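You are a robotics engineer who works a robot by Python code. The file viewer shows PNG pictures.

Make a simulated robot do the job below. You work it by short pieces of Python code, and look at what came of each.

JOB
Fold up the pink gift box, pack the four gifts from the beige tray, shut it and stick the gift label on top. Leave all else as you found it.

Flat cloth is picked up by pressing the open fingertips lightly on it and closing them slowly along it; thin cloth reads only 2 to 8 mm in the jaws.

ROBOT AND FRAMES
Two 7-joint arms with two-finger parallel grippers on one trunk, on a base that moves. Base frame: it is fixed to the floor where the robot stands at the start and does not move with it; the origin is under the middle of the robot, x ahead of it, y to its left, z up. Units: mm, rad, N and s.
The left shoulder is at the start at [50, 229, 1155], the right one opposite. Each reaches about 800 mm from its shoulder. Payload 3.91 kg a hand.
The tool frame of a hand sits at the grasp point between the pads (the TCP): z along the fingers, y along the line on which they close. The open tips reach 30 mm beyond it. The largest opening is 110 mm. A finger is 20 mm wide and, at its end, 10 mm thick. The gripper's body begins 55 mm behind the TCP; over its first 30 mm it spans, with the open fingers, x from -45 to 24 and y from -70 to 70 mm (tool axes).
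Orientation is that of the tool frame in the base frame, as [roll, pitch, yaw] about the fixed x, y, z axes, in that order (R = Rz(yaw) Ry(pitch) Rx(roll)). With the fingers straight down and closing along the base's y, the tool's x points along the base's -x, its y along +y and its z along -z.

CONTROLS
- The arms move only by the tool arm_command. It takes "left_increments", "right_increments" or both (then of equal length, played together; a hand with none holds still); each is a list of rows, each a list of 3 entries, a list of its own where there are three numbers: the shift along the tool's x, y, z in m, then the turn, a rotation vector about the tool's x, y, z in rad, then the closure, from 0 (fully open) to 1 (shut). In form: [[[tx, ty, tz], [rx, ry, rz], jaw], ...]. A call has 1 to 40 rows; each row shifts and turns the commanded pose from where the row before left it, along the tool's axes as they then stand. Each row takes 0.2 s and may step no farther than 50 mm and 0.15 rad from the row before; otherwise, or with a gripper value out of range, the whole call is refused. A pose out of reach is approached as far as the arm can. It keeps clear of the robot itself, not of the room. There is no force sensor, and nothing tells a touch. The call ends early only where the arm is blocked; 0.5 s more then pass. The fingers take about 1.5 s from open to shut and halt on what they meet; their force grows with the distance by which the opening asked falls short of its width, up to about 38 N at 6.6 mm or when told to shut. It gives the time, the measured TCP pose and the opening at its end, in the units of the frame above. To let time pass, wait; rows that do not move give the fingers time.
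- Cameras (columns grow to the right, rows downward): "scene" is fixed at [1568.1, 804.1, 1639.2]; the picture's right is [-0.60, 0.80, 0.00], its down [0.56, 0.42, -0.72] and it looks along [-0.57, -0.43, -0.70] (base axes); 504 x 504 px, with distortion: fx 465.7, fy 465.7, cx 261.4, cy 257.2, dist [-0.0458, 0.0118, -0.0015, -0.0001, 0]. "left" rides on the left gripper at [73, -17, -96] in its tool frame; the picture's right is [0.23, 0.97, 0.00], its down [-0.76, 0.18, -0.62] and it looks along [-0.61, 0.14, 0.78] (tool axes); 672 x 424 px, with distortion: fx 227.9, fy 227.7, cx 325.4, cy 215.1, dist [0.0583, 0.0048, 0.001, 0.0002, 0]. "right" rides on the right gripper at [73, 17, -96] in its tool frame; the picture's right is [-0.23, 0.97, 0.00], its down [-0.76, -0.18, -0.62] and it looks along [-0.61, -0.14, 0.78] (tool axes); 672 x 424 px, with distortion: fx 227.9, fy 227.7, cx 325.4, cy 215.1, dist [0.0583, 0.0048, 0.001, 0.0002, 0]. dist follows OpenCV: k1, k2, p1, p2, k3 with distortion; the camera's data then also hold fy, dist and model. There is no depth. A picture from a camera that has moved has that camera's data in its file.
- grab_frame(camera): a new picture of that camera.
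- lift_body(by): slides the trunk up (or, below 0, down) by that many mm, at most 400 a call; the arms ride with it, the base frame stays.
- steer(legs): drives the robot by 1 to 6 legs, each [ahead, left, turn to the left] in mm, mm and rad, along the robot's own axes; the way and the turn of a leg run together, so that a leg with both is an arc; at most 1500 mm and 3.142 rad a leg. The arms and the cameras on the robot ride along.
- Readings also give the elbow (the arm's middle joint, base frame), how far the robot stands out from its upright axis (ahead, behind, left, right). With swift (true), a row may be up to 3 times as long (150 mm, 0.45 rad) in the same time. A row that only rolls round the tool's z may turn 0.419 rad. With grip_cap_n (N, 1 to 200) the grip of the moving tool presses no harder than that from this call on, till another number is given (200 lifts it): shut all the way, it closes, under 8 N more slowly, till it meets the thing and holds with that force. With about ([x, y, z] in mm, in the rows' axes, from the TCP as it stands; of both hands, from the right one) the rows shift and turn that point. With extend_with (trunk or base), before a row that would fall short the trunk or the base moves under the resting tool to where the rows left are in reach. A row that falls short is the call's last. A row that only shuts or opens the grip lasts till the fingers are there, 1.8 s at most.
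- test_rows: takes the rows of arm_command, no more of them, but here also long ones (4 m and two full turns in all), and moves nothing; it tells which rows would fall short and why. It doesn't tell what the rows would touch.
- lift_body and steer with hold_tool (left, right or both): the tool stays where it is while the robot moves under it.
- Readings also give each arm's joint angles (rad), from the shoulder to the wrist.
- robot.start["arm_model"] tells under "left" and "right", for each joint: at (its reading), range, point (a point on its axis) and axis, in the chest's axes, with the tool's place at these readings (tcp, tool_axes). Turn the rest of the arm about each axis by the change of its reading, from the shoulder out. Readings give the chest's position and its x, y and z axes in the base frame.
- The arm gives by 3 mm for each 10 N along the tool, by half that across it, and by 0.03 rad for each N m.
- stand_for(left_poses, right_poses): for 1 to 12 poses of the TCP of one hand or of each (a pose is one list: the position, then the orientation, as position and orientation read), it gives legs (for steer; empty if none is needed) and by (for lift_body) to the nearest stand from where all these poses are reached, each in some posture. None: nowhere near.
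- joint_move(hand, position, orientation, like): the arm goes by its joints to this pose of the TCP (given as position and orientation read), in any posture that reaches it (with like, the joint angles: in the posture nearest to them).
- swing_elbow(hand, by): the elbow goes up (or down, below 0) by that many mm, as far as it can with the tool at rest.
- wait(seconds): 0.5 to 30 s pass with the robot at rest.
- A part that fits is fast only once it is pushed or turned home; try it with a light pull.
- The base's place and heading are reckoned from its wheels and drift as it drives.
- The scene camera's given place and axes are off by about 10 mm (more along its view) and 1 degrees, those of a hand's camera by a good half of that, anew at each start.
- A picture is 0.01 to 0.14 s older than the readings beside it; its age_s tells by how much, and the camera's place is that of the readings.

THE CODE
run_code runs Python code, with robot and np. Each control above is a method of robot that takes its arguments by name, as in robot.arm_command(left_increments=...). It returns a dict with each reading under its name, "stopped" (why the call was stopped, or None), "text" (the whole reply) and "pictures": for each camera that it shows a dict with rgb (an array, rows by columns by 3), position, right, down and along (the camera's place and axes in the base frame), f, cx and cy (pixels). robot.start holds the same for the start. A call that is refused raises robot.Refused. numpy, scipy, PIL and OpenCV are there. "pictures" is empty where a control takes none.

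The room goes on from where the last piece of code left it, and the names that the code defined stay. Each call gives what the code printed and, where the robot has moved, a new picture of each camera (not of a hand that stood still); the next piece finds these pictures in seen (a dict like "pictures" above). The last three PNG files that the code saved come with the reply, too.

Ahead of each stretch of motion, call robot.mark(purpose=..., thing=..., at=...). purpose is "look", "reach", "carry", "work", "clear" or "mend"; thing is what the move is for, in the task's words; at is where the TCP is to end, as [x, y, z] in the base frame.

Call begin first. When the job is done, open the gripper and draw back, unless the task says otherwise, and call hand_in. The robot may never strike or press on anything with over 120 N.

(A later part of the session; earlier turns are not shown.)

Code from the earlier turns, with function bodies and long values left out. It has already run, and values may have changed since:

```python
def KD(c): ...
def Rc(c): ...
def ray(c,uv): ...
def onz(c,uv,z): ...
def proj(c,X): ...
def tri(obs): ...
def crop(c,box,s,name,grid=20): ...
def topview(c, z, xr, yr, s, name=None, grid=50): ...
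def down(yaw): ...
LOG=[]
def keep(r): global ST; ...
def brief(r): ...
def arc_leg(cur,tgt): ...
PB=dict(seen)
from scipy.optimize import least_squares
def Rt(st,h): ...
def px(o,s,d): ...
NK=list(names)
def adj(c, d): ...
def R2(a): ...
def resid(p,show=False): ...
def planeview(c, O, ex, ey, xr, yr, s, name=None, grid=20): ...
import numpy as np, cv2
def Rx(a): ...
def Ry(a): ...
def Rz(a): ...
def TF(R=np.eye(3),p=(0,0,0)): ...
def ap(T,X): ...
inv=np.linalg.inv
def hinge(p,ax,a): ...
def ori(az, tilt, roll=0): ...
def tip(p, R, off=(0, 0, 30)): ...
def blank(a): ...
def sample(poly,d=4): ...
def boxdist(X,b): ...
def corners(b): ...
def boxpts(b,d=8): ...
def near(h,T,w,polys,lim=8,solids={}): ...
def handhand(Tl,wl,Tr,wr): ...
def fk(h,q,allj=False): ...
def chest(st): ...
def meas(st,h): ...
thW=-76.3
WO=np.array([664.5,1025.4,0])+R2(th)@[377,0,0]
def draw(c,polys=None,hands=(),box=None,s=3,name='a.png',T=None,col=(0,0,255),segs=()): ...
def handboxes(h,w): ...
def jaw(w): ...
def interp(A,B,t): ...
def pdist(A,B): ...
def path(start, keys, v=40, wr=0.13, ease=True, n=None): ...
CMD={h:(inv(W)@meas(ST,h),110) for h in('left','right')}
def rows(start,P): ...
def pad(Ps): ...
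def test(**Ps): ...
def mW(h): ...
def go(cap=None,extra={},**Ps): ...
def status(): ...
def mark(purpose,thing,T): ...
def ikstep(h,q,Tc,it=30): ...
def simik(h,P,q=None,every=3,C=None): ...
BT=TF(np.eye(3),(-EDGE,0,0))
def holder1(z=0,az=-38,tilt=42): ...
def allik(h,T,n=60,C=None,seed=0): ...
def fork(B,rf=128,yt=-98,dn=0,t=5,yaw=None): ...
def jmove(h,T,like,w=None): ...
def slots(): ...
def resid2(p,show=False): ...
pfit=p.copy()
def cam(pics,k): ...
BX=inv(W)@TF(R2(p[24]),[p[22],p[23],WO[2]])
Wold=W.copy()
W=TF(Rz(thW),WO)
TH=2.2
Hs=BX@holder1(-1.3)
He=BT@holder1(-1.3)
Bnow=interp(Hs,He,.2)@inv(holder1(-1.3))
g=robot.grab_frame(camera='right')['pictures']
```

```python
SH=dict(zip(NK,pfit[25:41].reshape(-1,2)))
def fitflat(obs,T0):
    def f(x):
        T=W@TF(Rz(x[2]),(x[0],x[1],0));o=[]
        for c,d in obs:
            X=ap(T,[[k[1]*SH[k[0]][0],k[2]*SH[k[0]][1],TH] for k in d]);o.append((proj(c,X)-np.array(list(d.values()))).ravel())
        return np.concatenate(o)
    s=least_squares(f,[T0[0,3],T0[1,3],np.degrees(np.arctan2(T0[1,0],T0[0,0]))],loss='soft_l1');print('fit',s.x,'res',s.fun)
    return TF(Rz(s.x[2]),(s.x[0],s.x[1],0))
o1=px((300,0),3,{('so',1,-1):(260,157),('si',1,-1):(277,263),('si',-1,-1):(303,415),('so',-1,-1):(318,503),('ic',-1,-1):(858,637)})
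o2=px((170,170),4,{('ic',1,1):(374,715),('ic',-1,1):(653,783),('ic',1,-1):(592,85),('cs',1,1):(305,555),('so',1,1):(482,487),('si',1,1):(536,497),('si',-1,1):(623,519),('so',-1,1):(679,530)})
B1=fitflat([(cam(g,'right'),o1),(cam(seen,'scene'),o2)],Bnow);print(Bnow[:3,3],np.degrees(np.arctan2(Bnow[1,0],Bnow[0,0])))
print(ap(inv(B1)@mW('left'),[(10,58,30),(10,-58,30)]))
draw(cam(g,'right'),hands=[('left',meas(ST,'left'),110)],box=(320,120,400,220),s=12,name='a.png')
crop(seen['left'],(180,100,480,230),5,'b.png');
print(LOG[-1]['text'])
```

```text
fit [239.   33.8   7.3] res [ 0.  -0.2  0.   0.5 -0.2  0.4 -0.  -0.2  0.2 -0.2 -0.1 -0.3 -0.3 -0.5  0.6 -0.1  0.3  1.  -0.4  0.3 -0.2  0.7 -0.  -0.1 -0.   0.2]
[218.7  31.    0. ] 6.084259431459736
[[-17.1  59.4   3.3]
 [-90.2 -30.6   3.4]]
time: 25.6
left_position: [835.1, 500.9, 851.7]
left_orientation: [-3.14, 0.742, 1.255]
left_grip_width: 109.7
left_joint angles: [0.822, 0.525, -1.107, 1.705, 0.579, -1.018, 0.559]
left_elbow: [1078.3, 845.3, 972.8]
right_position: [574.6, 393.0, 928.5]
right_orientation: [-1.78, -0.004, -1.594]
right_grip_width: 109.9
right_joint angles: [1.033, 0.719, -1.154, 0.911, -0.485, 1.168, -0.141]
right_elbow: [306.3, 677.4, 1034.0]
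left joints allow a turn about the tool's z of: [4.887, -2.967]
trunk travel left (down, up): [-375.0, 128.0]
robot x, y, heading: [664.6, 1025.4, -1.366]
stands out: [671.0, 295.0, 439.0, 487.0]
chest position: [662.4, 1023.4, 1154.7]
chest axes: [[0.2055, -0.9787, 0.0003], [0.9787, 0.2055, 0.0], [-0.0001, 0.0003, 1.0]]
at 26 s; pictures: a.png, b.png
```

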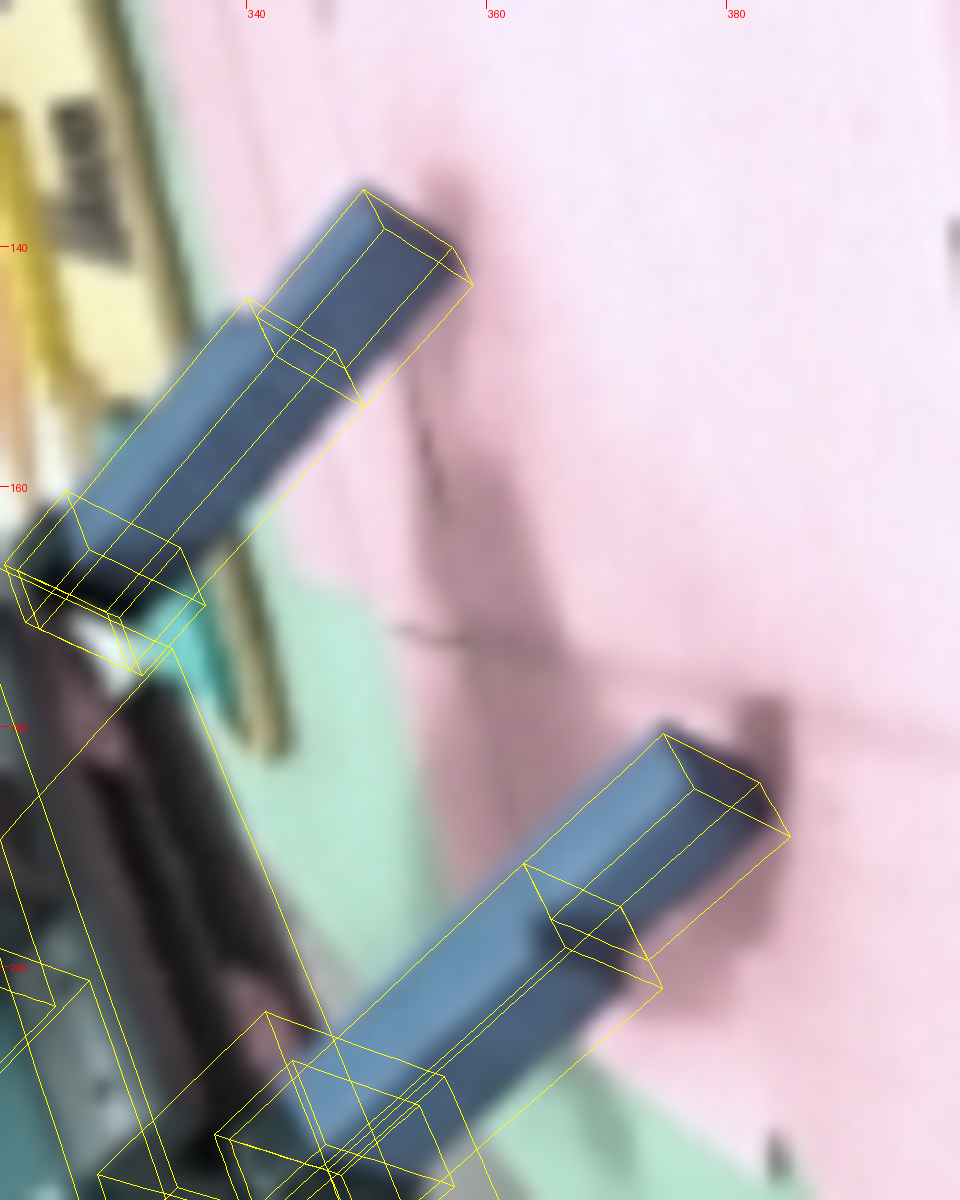

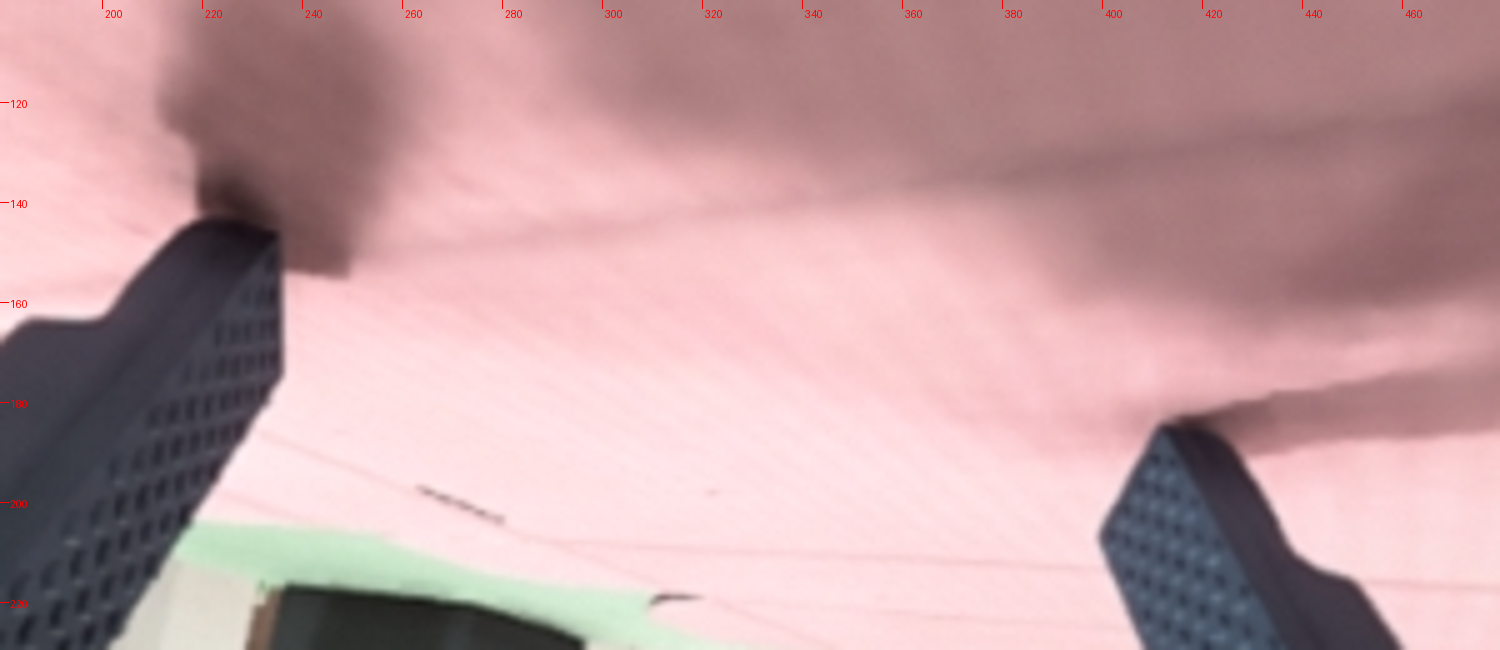

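```python
Ha=CMD['left'][0];dn=TF(p=(0,0,-2.7))
Hb=dn@TF(p=Ha[:3,3])@TF(Rz(-2.5),(-62,-11,0))@TF(p=-Ha[:3,3])@Ha
Mprev=mW('left')
go(left=path(CMD['left'],[(dn@Ha,110,3),(Hb,110,14)]))
Bnow=mW('left')@inv(Mprev)@B1;Bnow=TF(Rz(np.degrees(np.arctan2(Bnow[1,0],Bnow[0,0]))),(Bnow[0,3],Bnow[1,3],0))
print(ap(mW('left'),[(10,58,30),(10,-58,30)]),Bnow[:3,3])
def pics(*ks):
    out={}
    for k in ks or('scene','left','right'): out.update(robot.grab_frame(camera=k)['pictures'])
    return out
g=pics()
draw(cam(g,'scene'),blank({}),box=(170,170,430,400),s=4,name='a.png',T=W@Bnow,segs=slots())
draw(cam(g,'right'),blank({}),box=(300,0,672,300),s=3,name='b.png',T=W@Bnow,segs=slots());
```

```text
left W [112.3  37.7  31.4] err [ 2.3 -0.3  4.2] rot [-0.6 -0.8  0.3] w 109.7 q [0.75, 0.58, -1.14, 1.92, 0.48, -1.08, 0.66]
right W [ 216.2 -230.5  109. ] err [ 0.8 -1.2 -0.1] rot [-0.  -0.2 -0. ] w 109.9 q [1.03, 0.72, -1.15, 0.91, -0.48, 1.17, -0.14]
t 27.4 chest [-375.5    4.1  335.1]
[[155.8  78.3   2.6]
 [ 90.6 -17.7   2.7]] [177.9  20.6   0. ]
at 27 s; pictures: scene, left, a.png, b.png
```

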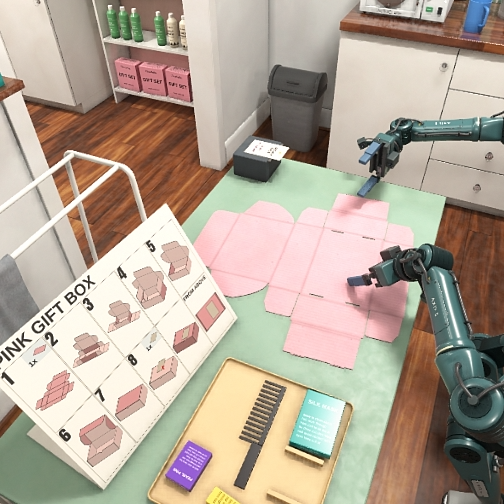

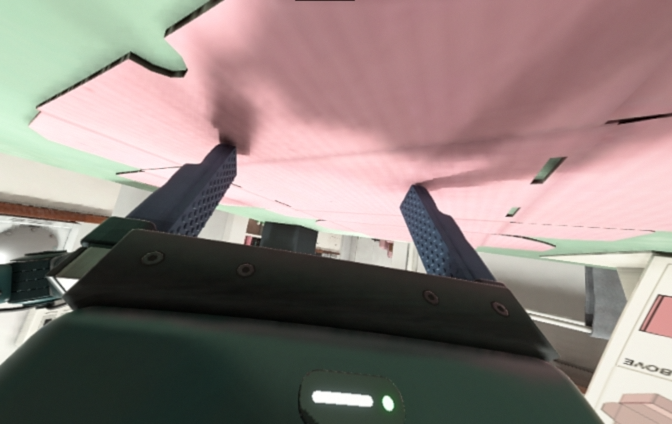

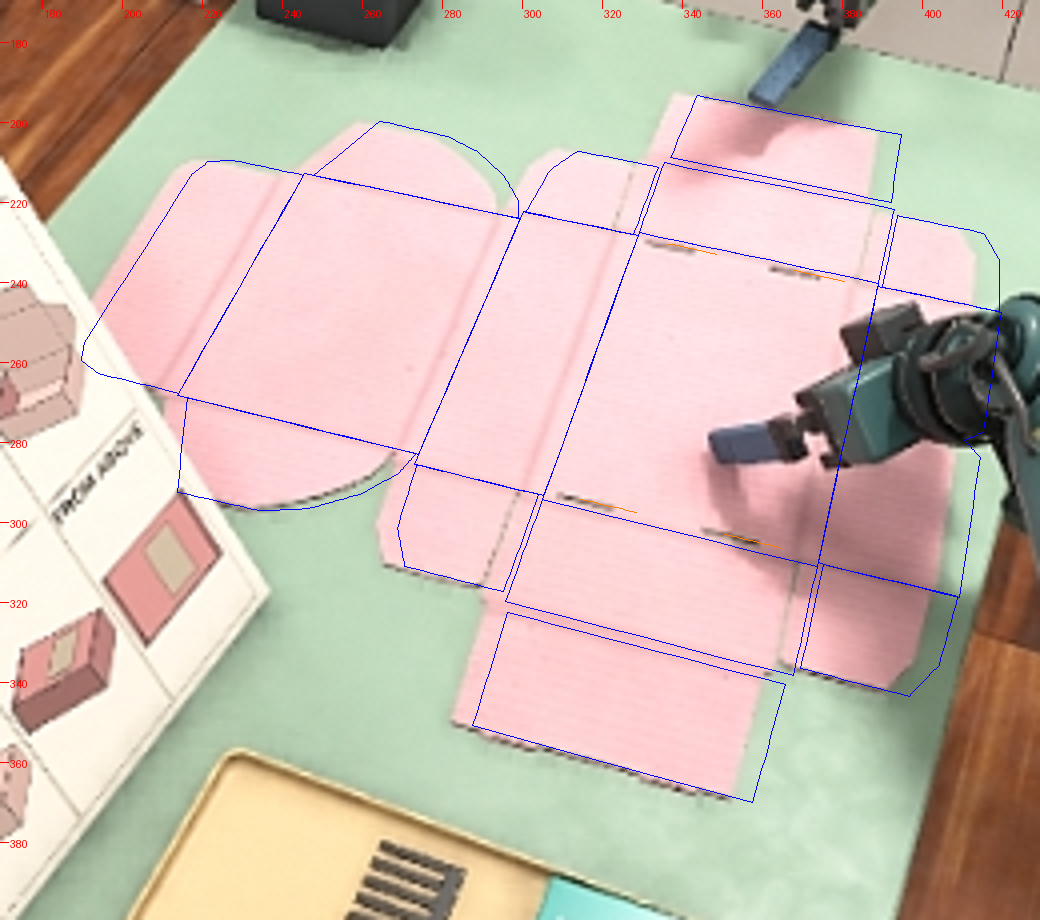

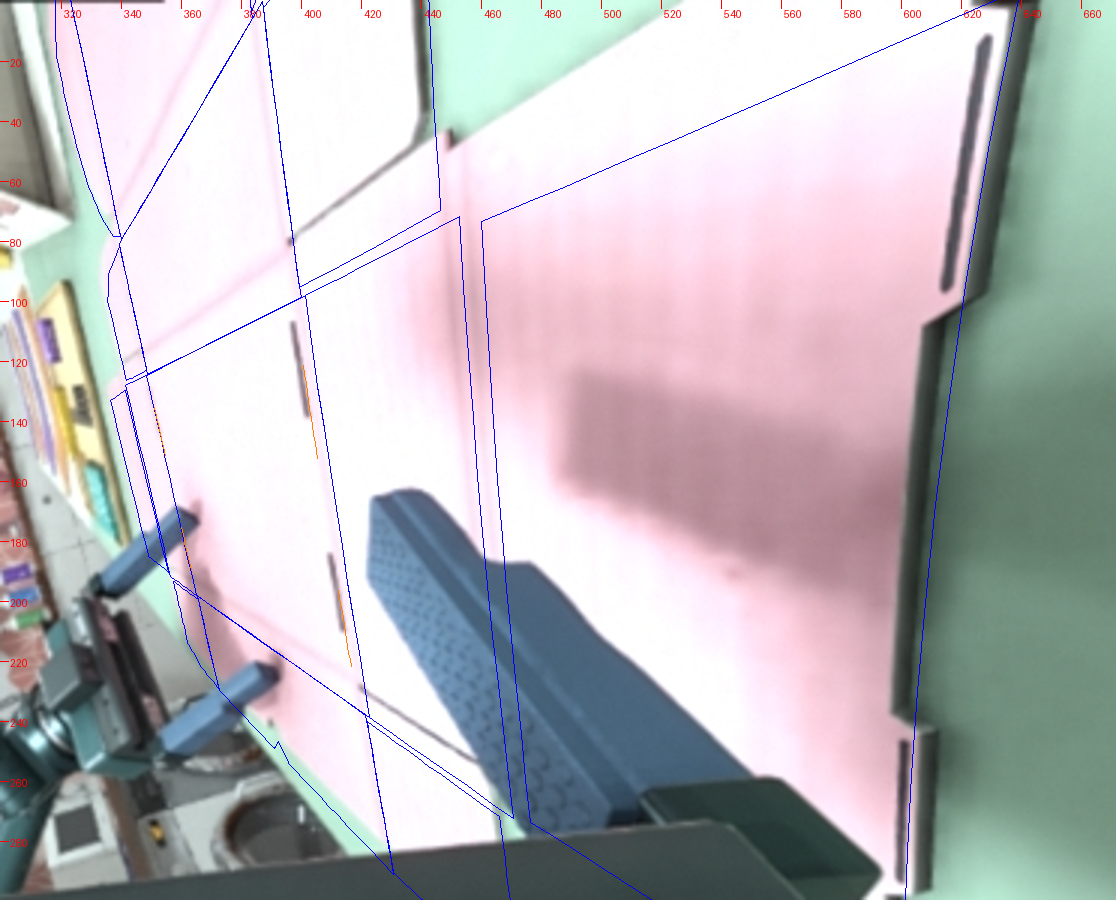

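```python
from scipy.ndimage import map_coordinates, gaussian_filter
def pose2(x): return TF(Rz(x[2]),(x[0],x[1],0))
def unpose(T): return np.array([T[0,3],T[1,3],np.degrees(np.arctan2(T[1,0],T[0,0]))])
def autofit(c,x0,ang={},keys=None,rng=(8,5,3,2)):
    im=c['rgb'].astype(float);pk=gaussian_filter((im[...,0]-im[...,1]),.6);x=np.array(x0,float)
    P0=blank(ang);pts=[];tg=[]
    for k,pl in P0.items():
        if keys and k not in keys: continue
        for i in range(len(pl)):
            a,b=pl[i-1],pl[i];L=np.linalg.norm(b-a)
            for t in np.arange(6,L-5,6): pts.append(a+(b-a)*t/L+[0,0,.6]);tg.append((b-a)/L)
    pts=np.array(pts);tg=np.array(tg)
    for R in rng:
        T=W@pose2(x);u=proj(c,ap(T,pts));t=proj(c,ap(T,pts+tg))-u;n=np.c_[-t[:,1],t[:,0]];n/=np.linalg.norm(n,axis=1)[:,None]
        s=np.arange(-R-1,R+1.01,.25);Q=u[:,None]+n[:,None]*s[None,:,None]
        v=map_coordinates(pk,[Q[...,1],Q[...,0]],order=1,mode='nearest');gr=np.abs(np.gradient(v,axis=1))*4;j=gr.argmax(1)
        ok=(gr.max(1)>12)&(v.min(1)<-15)&(v.max(1)>15)&(j>1)&(j<len(s)-2);tgt=u+n*s[j][:,None]
        f=lambda x:((proj(c,ap(W@pose2(x),pts[ok]))-tgt[ok])*n[ok]).sum(1)
        r=least_squares(f,x,loss='cauchy',f_scale=.7);x=r.x
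    print('autofit',x,ok.sum(),np.median(np.abs(r.fun)).round(2));return x
x=autofit(cam(g,'scene'),[192,23,5.5]);B1=pose2(x)
print(ap(inv(B1)@mW('left'),[(10,58,30),(10,-58,30)]))
autofit(cam(PB,'scene'),unpose(BX));print(unpose(BX))
```

```text
autofit [191.5  24.1   5.4] 241 0.25
[[ -30.5   57.3    2.6]
 [-104.4  -32.1    2.7]]
autofit [263.   39.4   7.5] 213 0.25
[263.   38.8   7.6]
at 27 s; pictures: none, as the robot has not moved
```

```python
Hs=B1@TF(p=(40,4,0))@holder1(-4,az=-36.5);He=BT@holder1(-4)
up=TF(p=(0,0,14));Ha=CMD['left'][0]
mark('work','pink gift box',He)
k=[(up@TF(p=(8,0,0))@Ha,110,10),(up@TF(p=(-6,0,0))@Hs,110,30),(Hs,110,6)]
P1=path(CMD['left'],k);P2=path(P1[-1],[(interp(Hs,He,.68),110,16)])
go(left=P1+P2)
g=pics('scene');x=autofit(cam(g,'scene'),unpose(interp(B1,BT,.68)),rng=(14,8,5,3,2));B2=pose2(x)
print(ap(inv(B2)@mW('left'),[(10,58,30),(10,-58,30)]))
draw(cam(g,'scene'),blank({}),box=(190,170,470,400),s=4,name='a.png',T=W@B2,segs=slots());
```

```text
left W [59.  31.5 32.3] err [2.3 0.  5.1] rot [-0.4 -0.7  0.3] w 109.6 q [0.67, 0.61, -1.17, 2.09, 0.38, -1.16, 0.74]
right W [ 216.1 -230.4  109. ] err [ 0.7 -1.1 -0.1] rot [-0.2 -0.2 -0. ] w 109.9 q [1.03, 0.72, -1.15, 0.91, -0.48, 1.17, -0.14]
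t 31.6 chest [-375.6    4.2  334.8]
autofit [102.5   8.5   3.7] 228 0.25
[[  4.8  62.5   3.6]
 [-68.5 -27.4   3.4]]
at 32 s; pictures: scene, left, a.png
```

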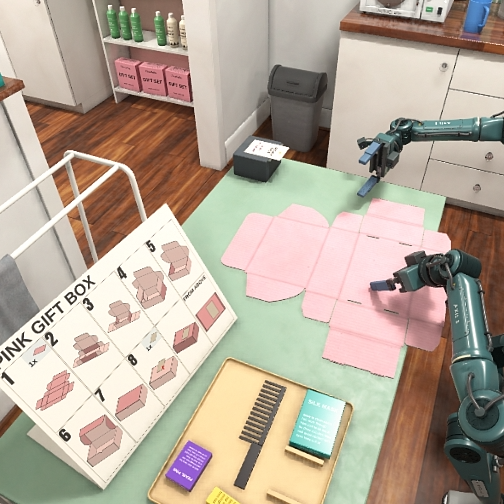

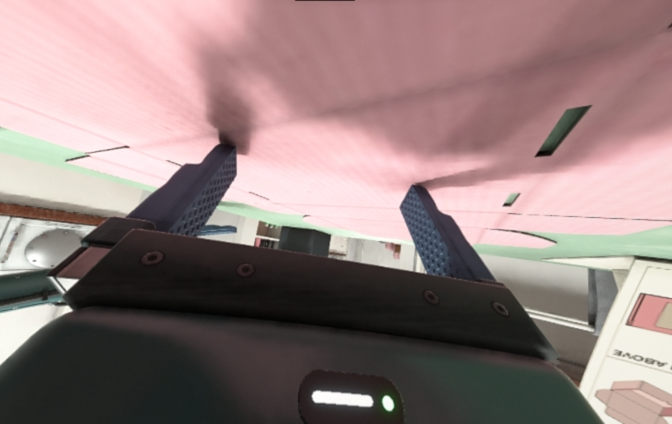

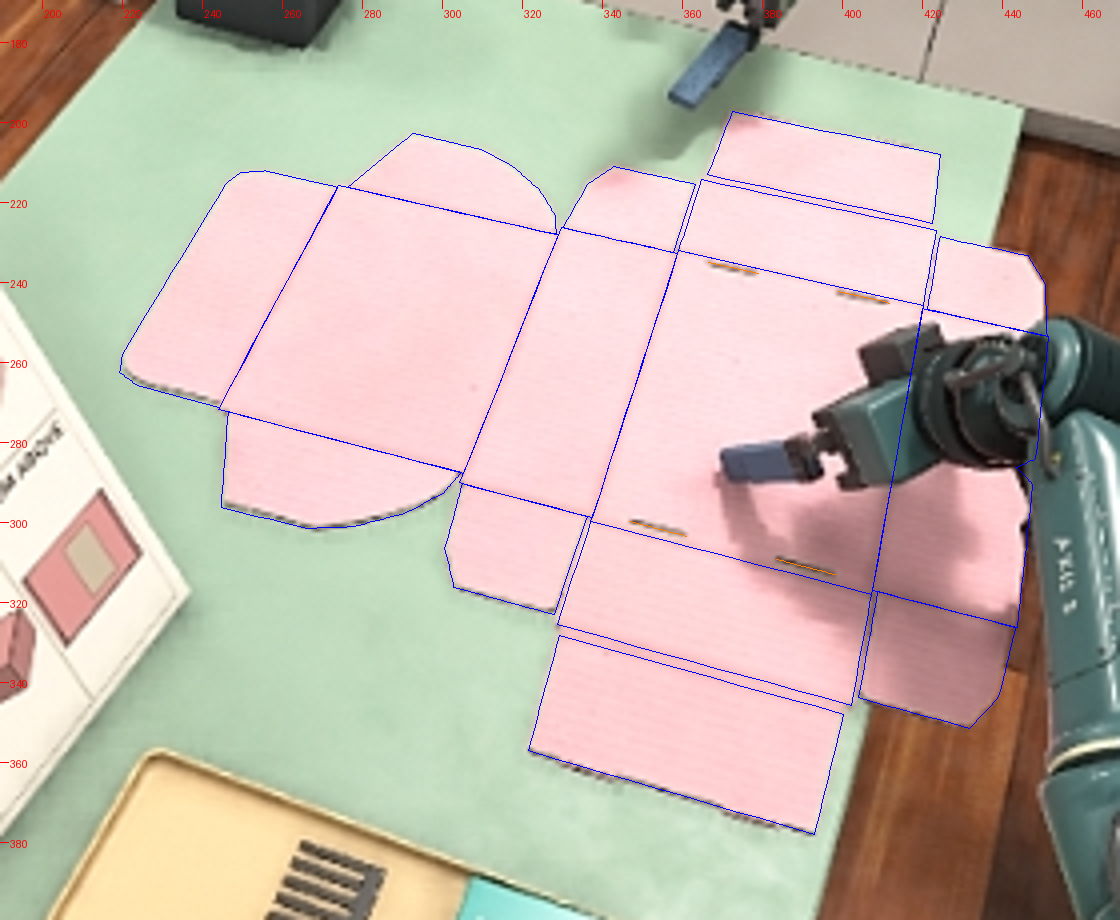

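```python
Hs=B2@TF(p=(28,3,0))@holder1(-3.5,az=-35);He=BT@holder1(-3.5)
Ha=CMD['left'][0];up=TF(p=(0,0,13))
k=[(up@TF(p=(5,0,0))@Ha,110,10),(up@TF(p=(-3,0,0))@Hs,110,20),(Hs,110,7)]
P1=path(CMD['left'],k);P2=path(P1[-1],[(He,110,15)])
go(left=P1+P2)
g=pics('scene','right');x=autofit(cam(g,'scene'),[41,0,0],rng=(14,8,5,3,2));B3=pose2(x)
print(ap(inv(B3)@mW('left'),[(10,58,30),(10,-58,30)]),ap(mW('left'),[(10,58,30),(10,-58,30)]))
edge=[((0,-360,0),(0,700,0))]
draw(cam(g,'scene'),{k:ap(B3,v) for k,v in blank({}).items()},box=(210,170,504,420),s=4,name='a.png',segs=edge)
draw(cam(g,'right'),blank({}),box=(300,0,672,300),s=3,name='b.png',T=W@B3,segs=slots());
```

```text
left W [-1.4 23.4 32.9] err [2.1 0.6 5.2] rot [-0.4 -0.6  0.4] w 109.7 q [0.59, 0.63, -1.22, 2.25, 0.26, -1.24, 0.79]
right W [ 216.3 -230.6  109. ] err [ 0.9 -1.3 -0.1] rot [-0.  -0.2 -0. ] w 109.9 q [1.03, 0.72, -1.15, 0.91, -0.48, 1.17, -0.14]
t 34.5 chest [-375.6    3.6  335.4]
autofit [40.7  0.2  1.6] 211 0.26
[[  5.3  61.1   4.1]
 [-68.  -28.8   4. ]] [[ 44.4  61.4   4.1]
 [-26.5 -30.4   4. ]]
at 35 s; pictures: scene, left, a.png, b.png
```

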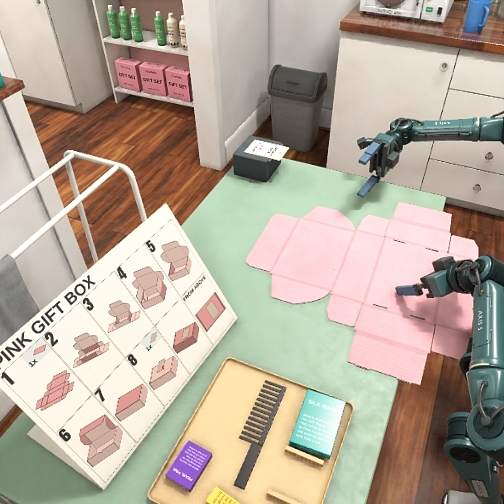

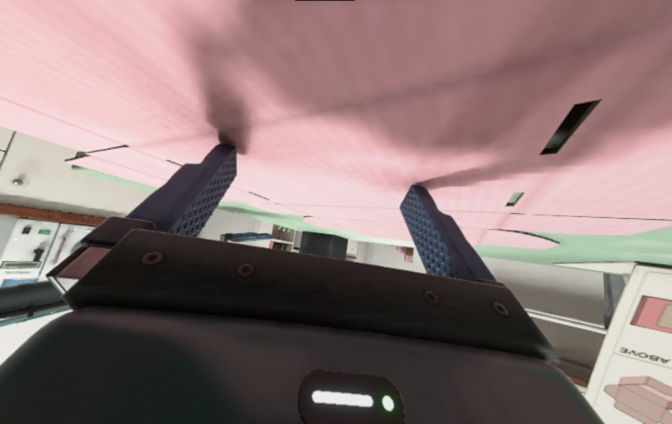

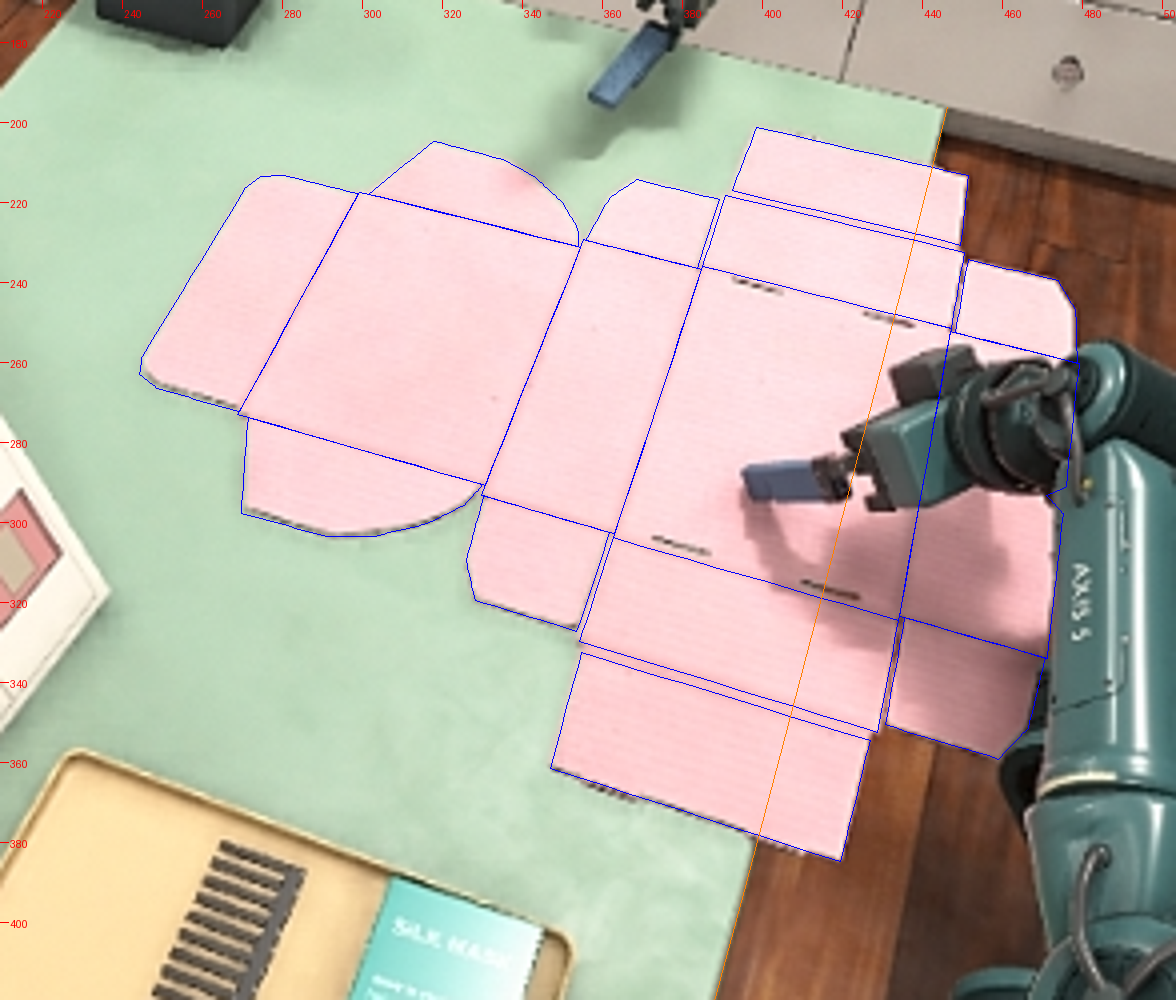

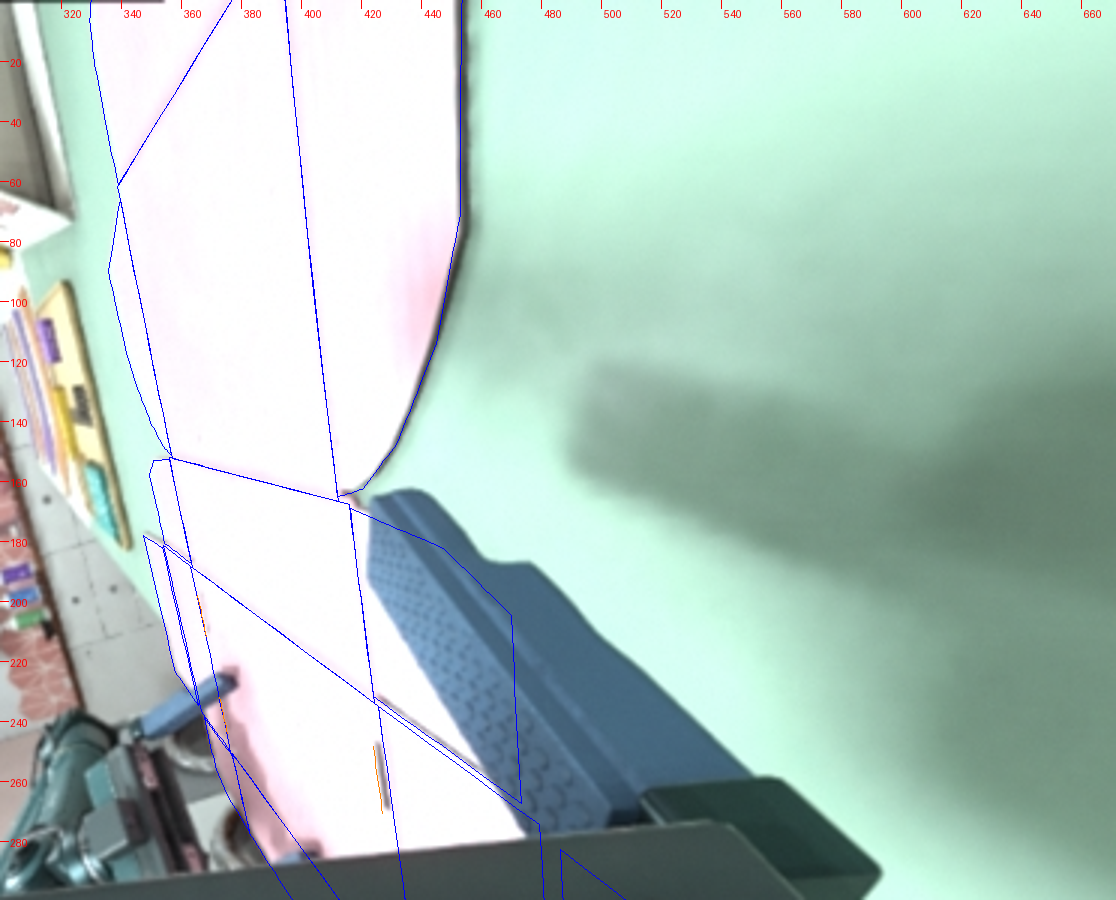

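```python
BOX=B3
HL0=CMD['left'][0]
def saw(a): return hinge((0,0,1),(0,-1,0),a)@HL0
pre2=BOX@fork(0,rf=110,yt=-198,dn=19,t=7)
PL=path(CMD['left'],[(saw(a),110) for a in(4,8,12)],n=7);PR=path(CMD['right'],[(pre2,110)],n=7)
test(left=PL,right=PR)
mark('work','pink gift box',saw(12))
go(left=PL,right=PR)
g=pics()
def tilted(a,ang={}): return {k:ap(hinge((0,0,1),(0,-1,0),a)@BOX,v) for k,v in blank(ang).items()}
draw(cam(g,'scene'),tilted(12),box=(210,150,504,420),s=4,name='a.png')
draw(cam(g,'right'),tilted(12),box=(200,0,672,300),s=3,name='b.png');
```

```text
every row is in reach
left W [-7.3 24.  31.7] err [1.6 1.2 5.3] rot [-0.9 -0.3  0.3] w 109.5 q [0.49, 0.64, -1.28, 2.28, -0.07, -1.18, 0.83]
right W [ 229.6 -216.2   78.4] err [ 0.  -1.1  1.2] rot [-0.1  0.1 -0.3] w 109.9 q [1.02, 0.54, -1.12, 0.6, -0.44, 1.32, -0.28]
t 37.0 chest [-376.     3.9  335.4]
at 37 s; pictures: scene, right, left, a.png, b.png
```

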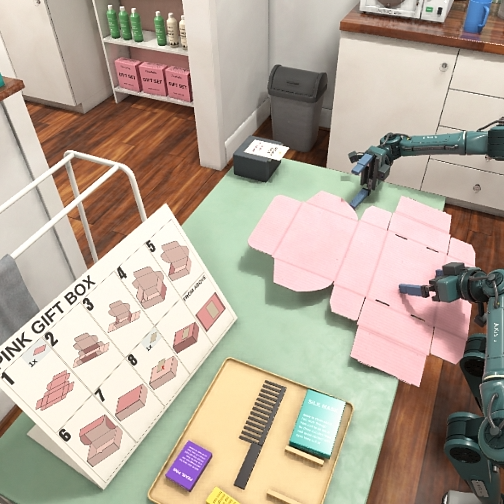

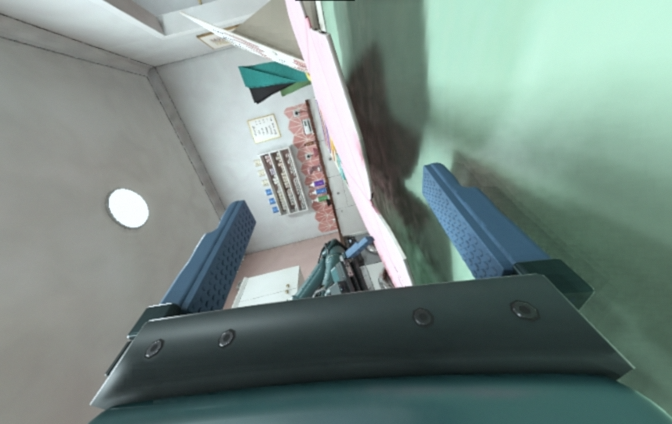

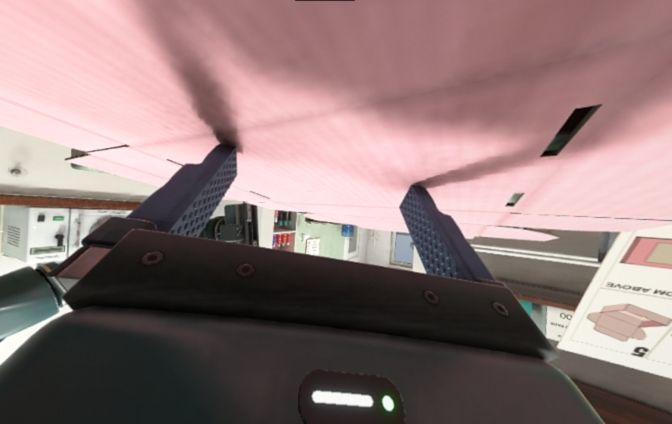

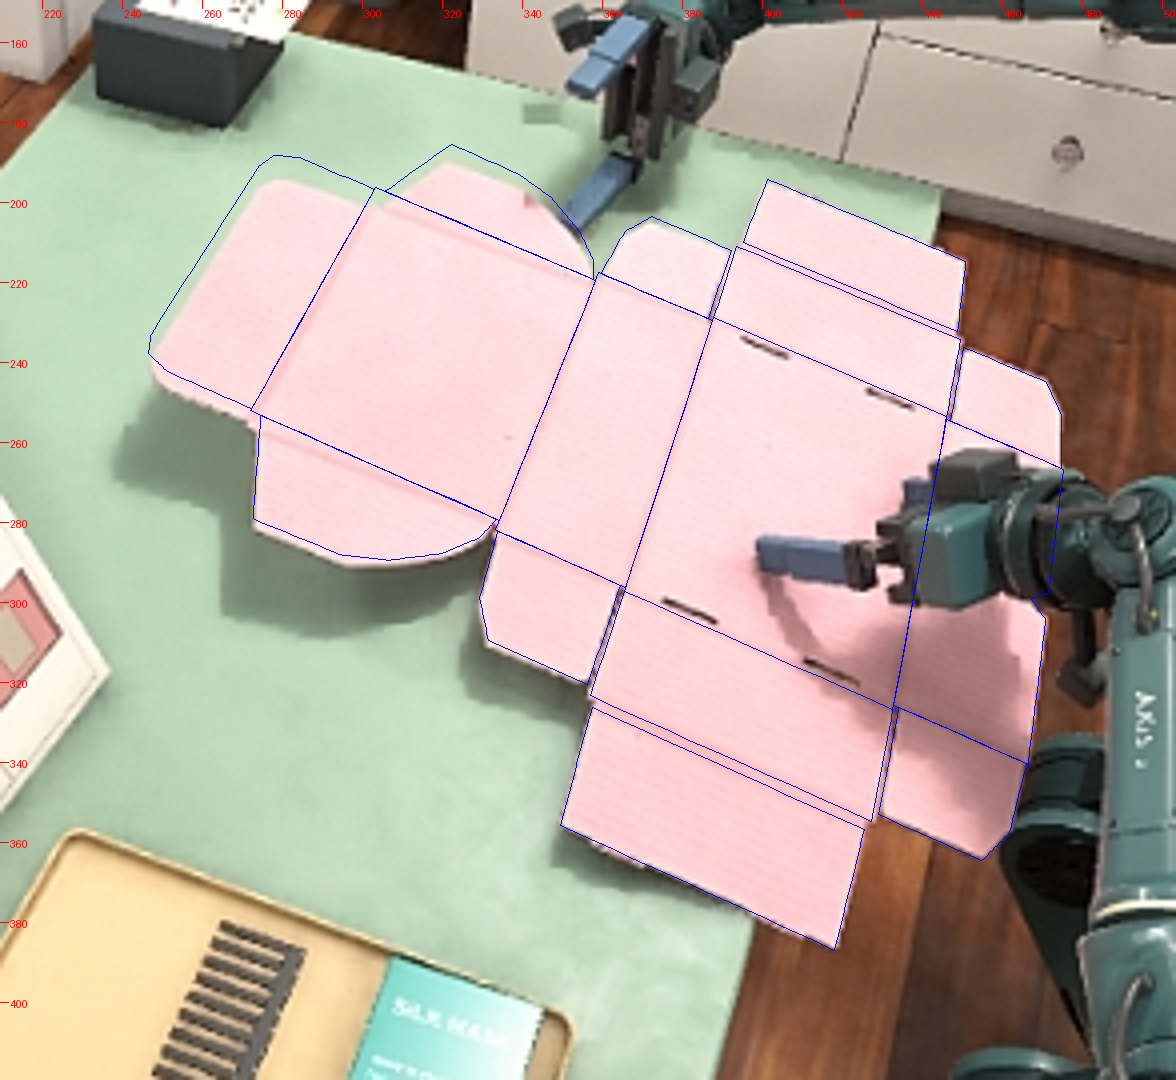

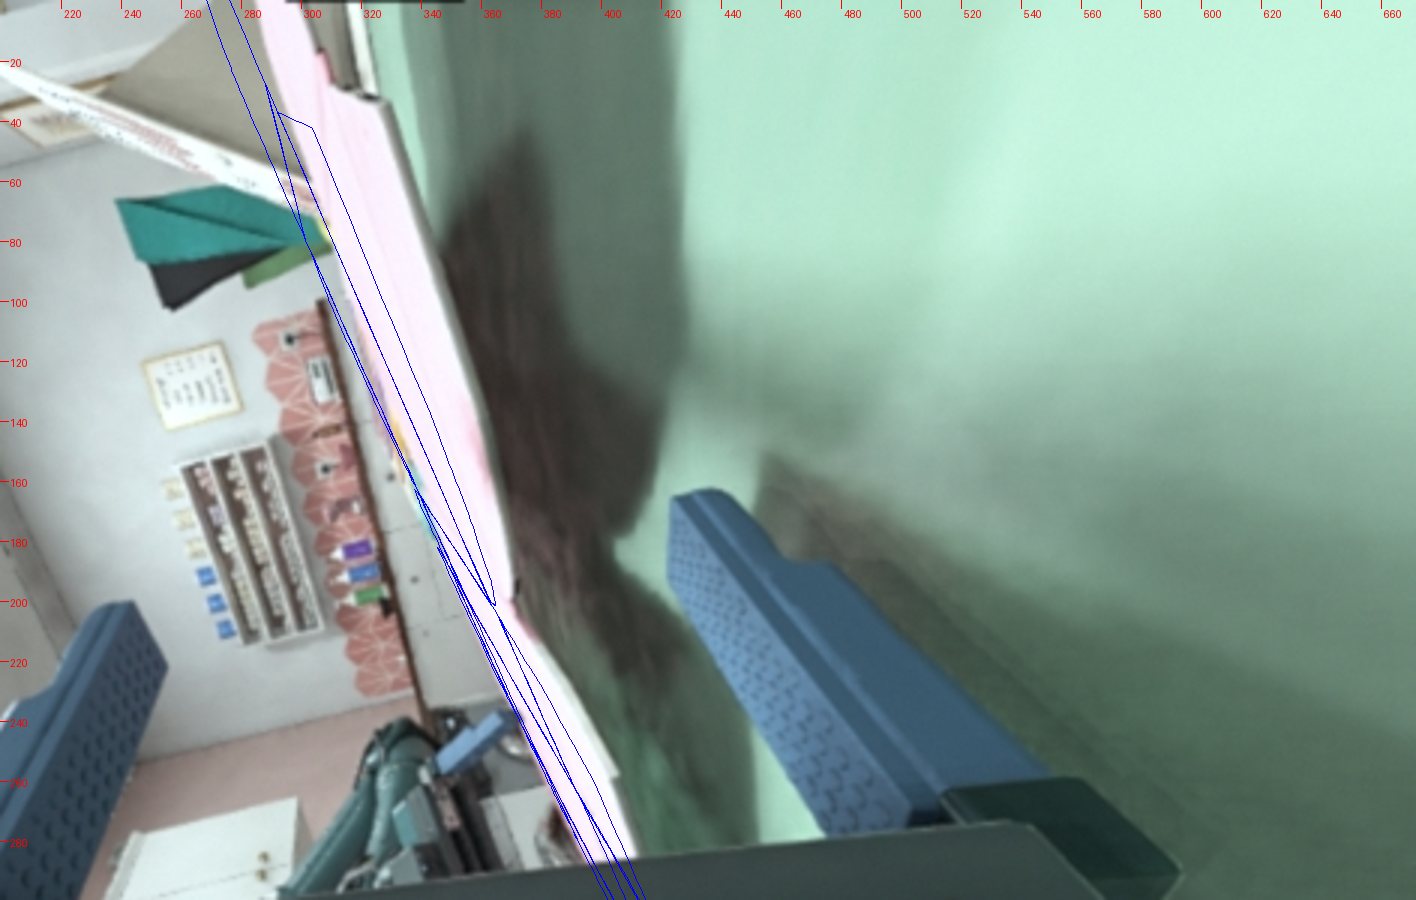

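```python
ins=BOX@fork(0,dn=20,t=6)
PR1=path(CMD['right'],[(ins,110,25)])
arc=[(BOX@fork(b,t=4),110) for b in np.arange(15,101,5)]
PR2=path(PR1[-1],arc,v=16,wr=.11)
PL=[CMD['left']]*len(PR1)+path(CMD['left'],[(saw(a),110) for a in(8,4,0)],n=6)
test(left=PL,right=PR1+PR2)
mark('work','pink gift box',arc[-1][0])
go(left=PL,right=PR1+PR2)
g=pics()
def placed(ang,T=None): return {k:ap(BOX if T is None else T,v) for k,v in blank(ang).items()}
draw(cam(g,'scene'),placed({'B':100}),box=(280,100,504,420),s=4,name='a.png');
```

```text
every row is in reach
left W [-4.  20.9 31.7] err [-0.6 -1.9  4. ] rot [ 0.2 -0.7 -0.1] w 109.7 q [0.6, 0.62, -1.24, 2.26, 0.26, -1.26, 0.8]
right W [  46.7 -127.4  116.6] err [ 1.2 -3.5 -0.5] rot [ 0.2 -0.5 -0.4] w 109.9 q [0.44, 0.82, -0.7, 1.66, -0.64, 1.02, -1.81]
t 42.2 chest [-375.5    4.7  333.9]
at 42 s; pictures: scene, right, left, a.png
```

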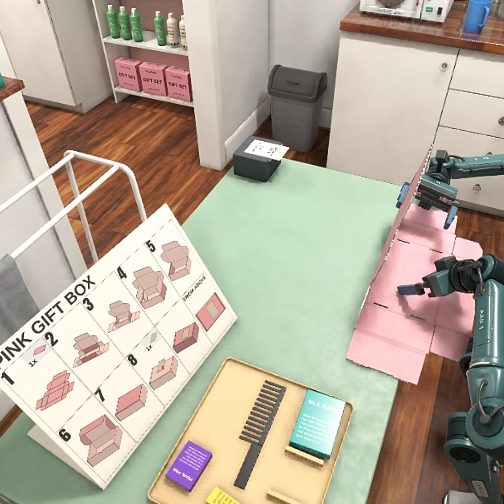

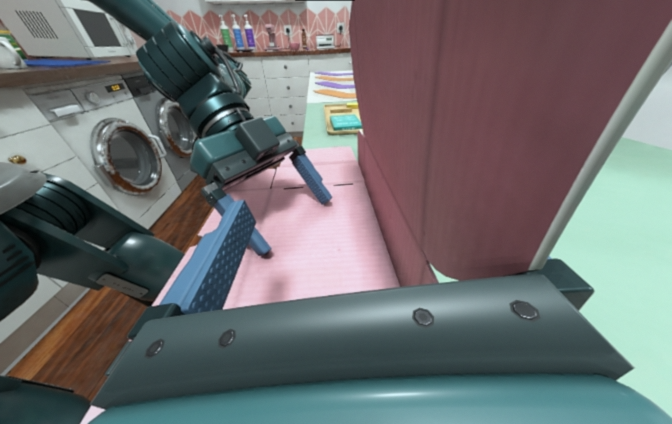

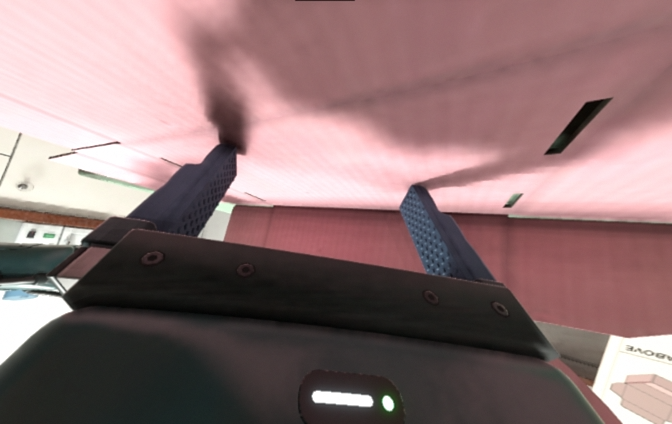

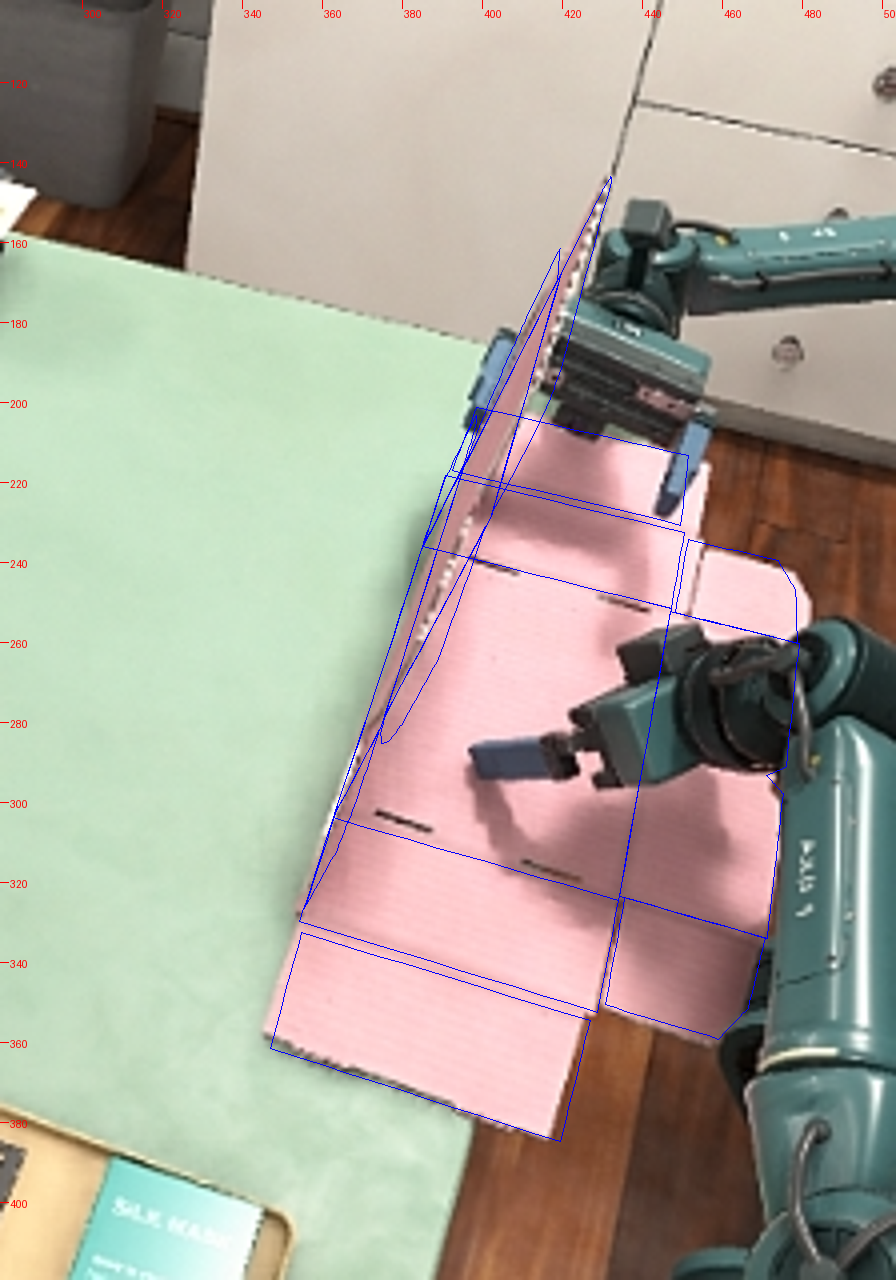

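```python
def panelT(a):
    g=lambda k:a.get(k,0);z=TH/2;P={'base':np.eye(4)}
    P['F']=F=hinge((-79,0,z),(0,1,0),g('F'));P['B']=B=hinge((79,0,z),(0,-1,0),g('B'))
    P['L']=L=B@hinge((157.5,0,z),(0,-1,0),g('L'));P['T']=L@hinge((311.5,0,z),(0,-1,0),g('T'))
    for s,n in((1,'l'),(-1,'r')):
        P['eF'+n]=F@hinge((0,s*120,z),(s,0,0),g('eF'+n));P['eB'+n]=B@hinge((0,s*120,z),(s,0,0),g('eB'+n))
        P['D'+n]=L@hinge((0,s*112,z),(s,0,0),g('D'+n));P['S'+n]=S=hinge((0,s*123,z),(s,0,0),g('S'+n))
        P['I'+n]=S@hinge((0,s*200.5,z),(s,0,0),g('I'+n)/2)@hinge((0,s*207.3,z),(s,0,0),g('I'+n)/2)
    return P
def O(c,off,s,L): return [(c,pn,xy,np.array([off[0]+uv[0]/s-.5,off[1]+uv[1]/s-.5])) for pn,xy,uv in L]
def fit(obs,x0,ang,free,prior=None,movable=True):
    ang=dict(ang)
    def f(x):
        a=dict(ang);a.update(zip(free,x[3:]));PT=panelT(a);T=W@pose2(x[:3])
        r=[proj(c,ap(T@PT[pn],[xy[0],xy[1],xy[2] if len(xy)>2 else TH/2]))[0]-uv for c,pn,xy,uv in obs]
        return np.r_[np.concatenate(r),(x[:3]-x0)*(.02 if movable else 10),(x[3:]-[ang.get(k,0) for k in free])*.005]
    s=least_squares(f,np.r_[x0,[ang.get(k,0) for k in free]],loss='soft_l1');ang.update(zip(free,s.x[3:].round(1).tolist()))
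    print('pose',s.x[:3],{k:ang[k] for k in free},'\nres',s.fun[:2*len(obs)]);return pose2(s.x[:3]),ang
def show(ang,g,T=None,names=('scene','right','left'),boxes={}):
    for k,nm in zip(names,'abc'):
        bx=boxes.get(k,(260,100,504,420) if k=='scene' else (0,0,672,330));s=1400/max(bx[2]-bx[0],bx[3]-bx[1])
        draw(cam(g,k),placed(ang,T),box=bx,s=s,name=nm+'.png')
x=autofit(cam(g,'scene'),unpose(BOX),{'B':100},keys=['Il','Sl','eFl','eFr','Ir','F']);BOX=pose2(x)
ANG={'B':103,'L':-6,'Dr':5}
show(ANG,g,boxes={'right':(240,0,600,310),'left':(100,100,672,400),'scene':(330,130,460,350)})
```

```text
autofit [38.9 -1.6  0.1] 62 0.39
at 42 s; pictures: a.png, b.png, c.png
```

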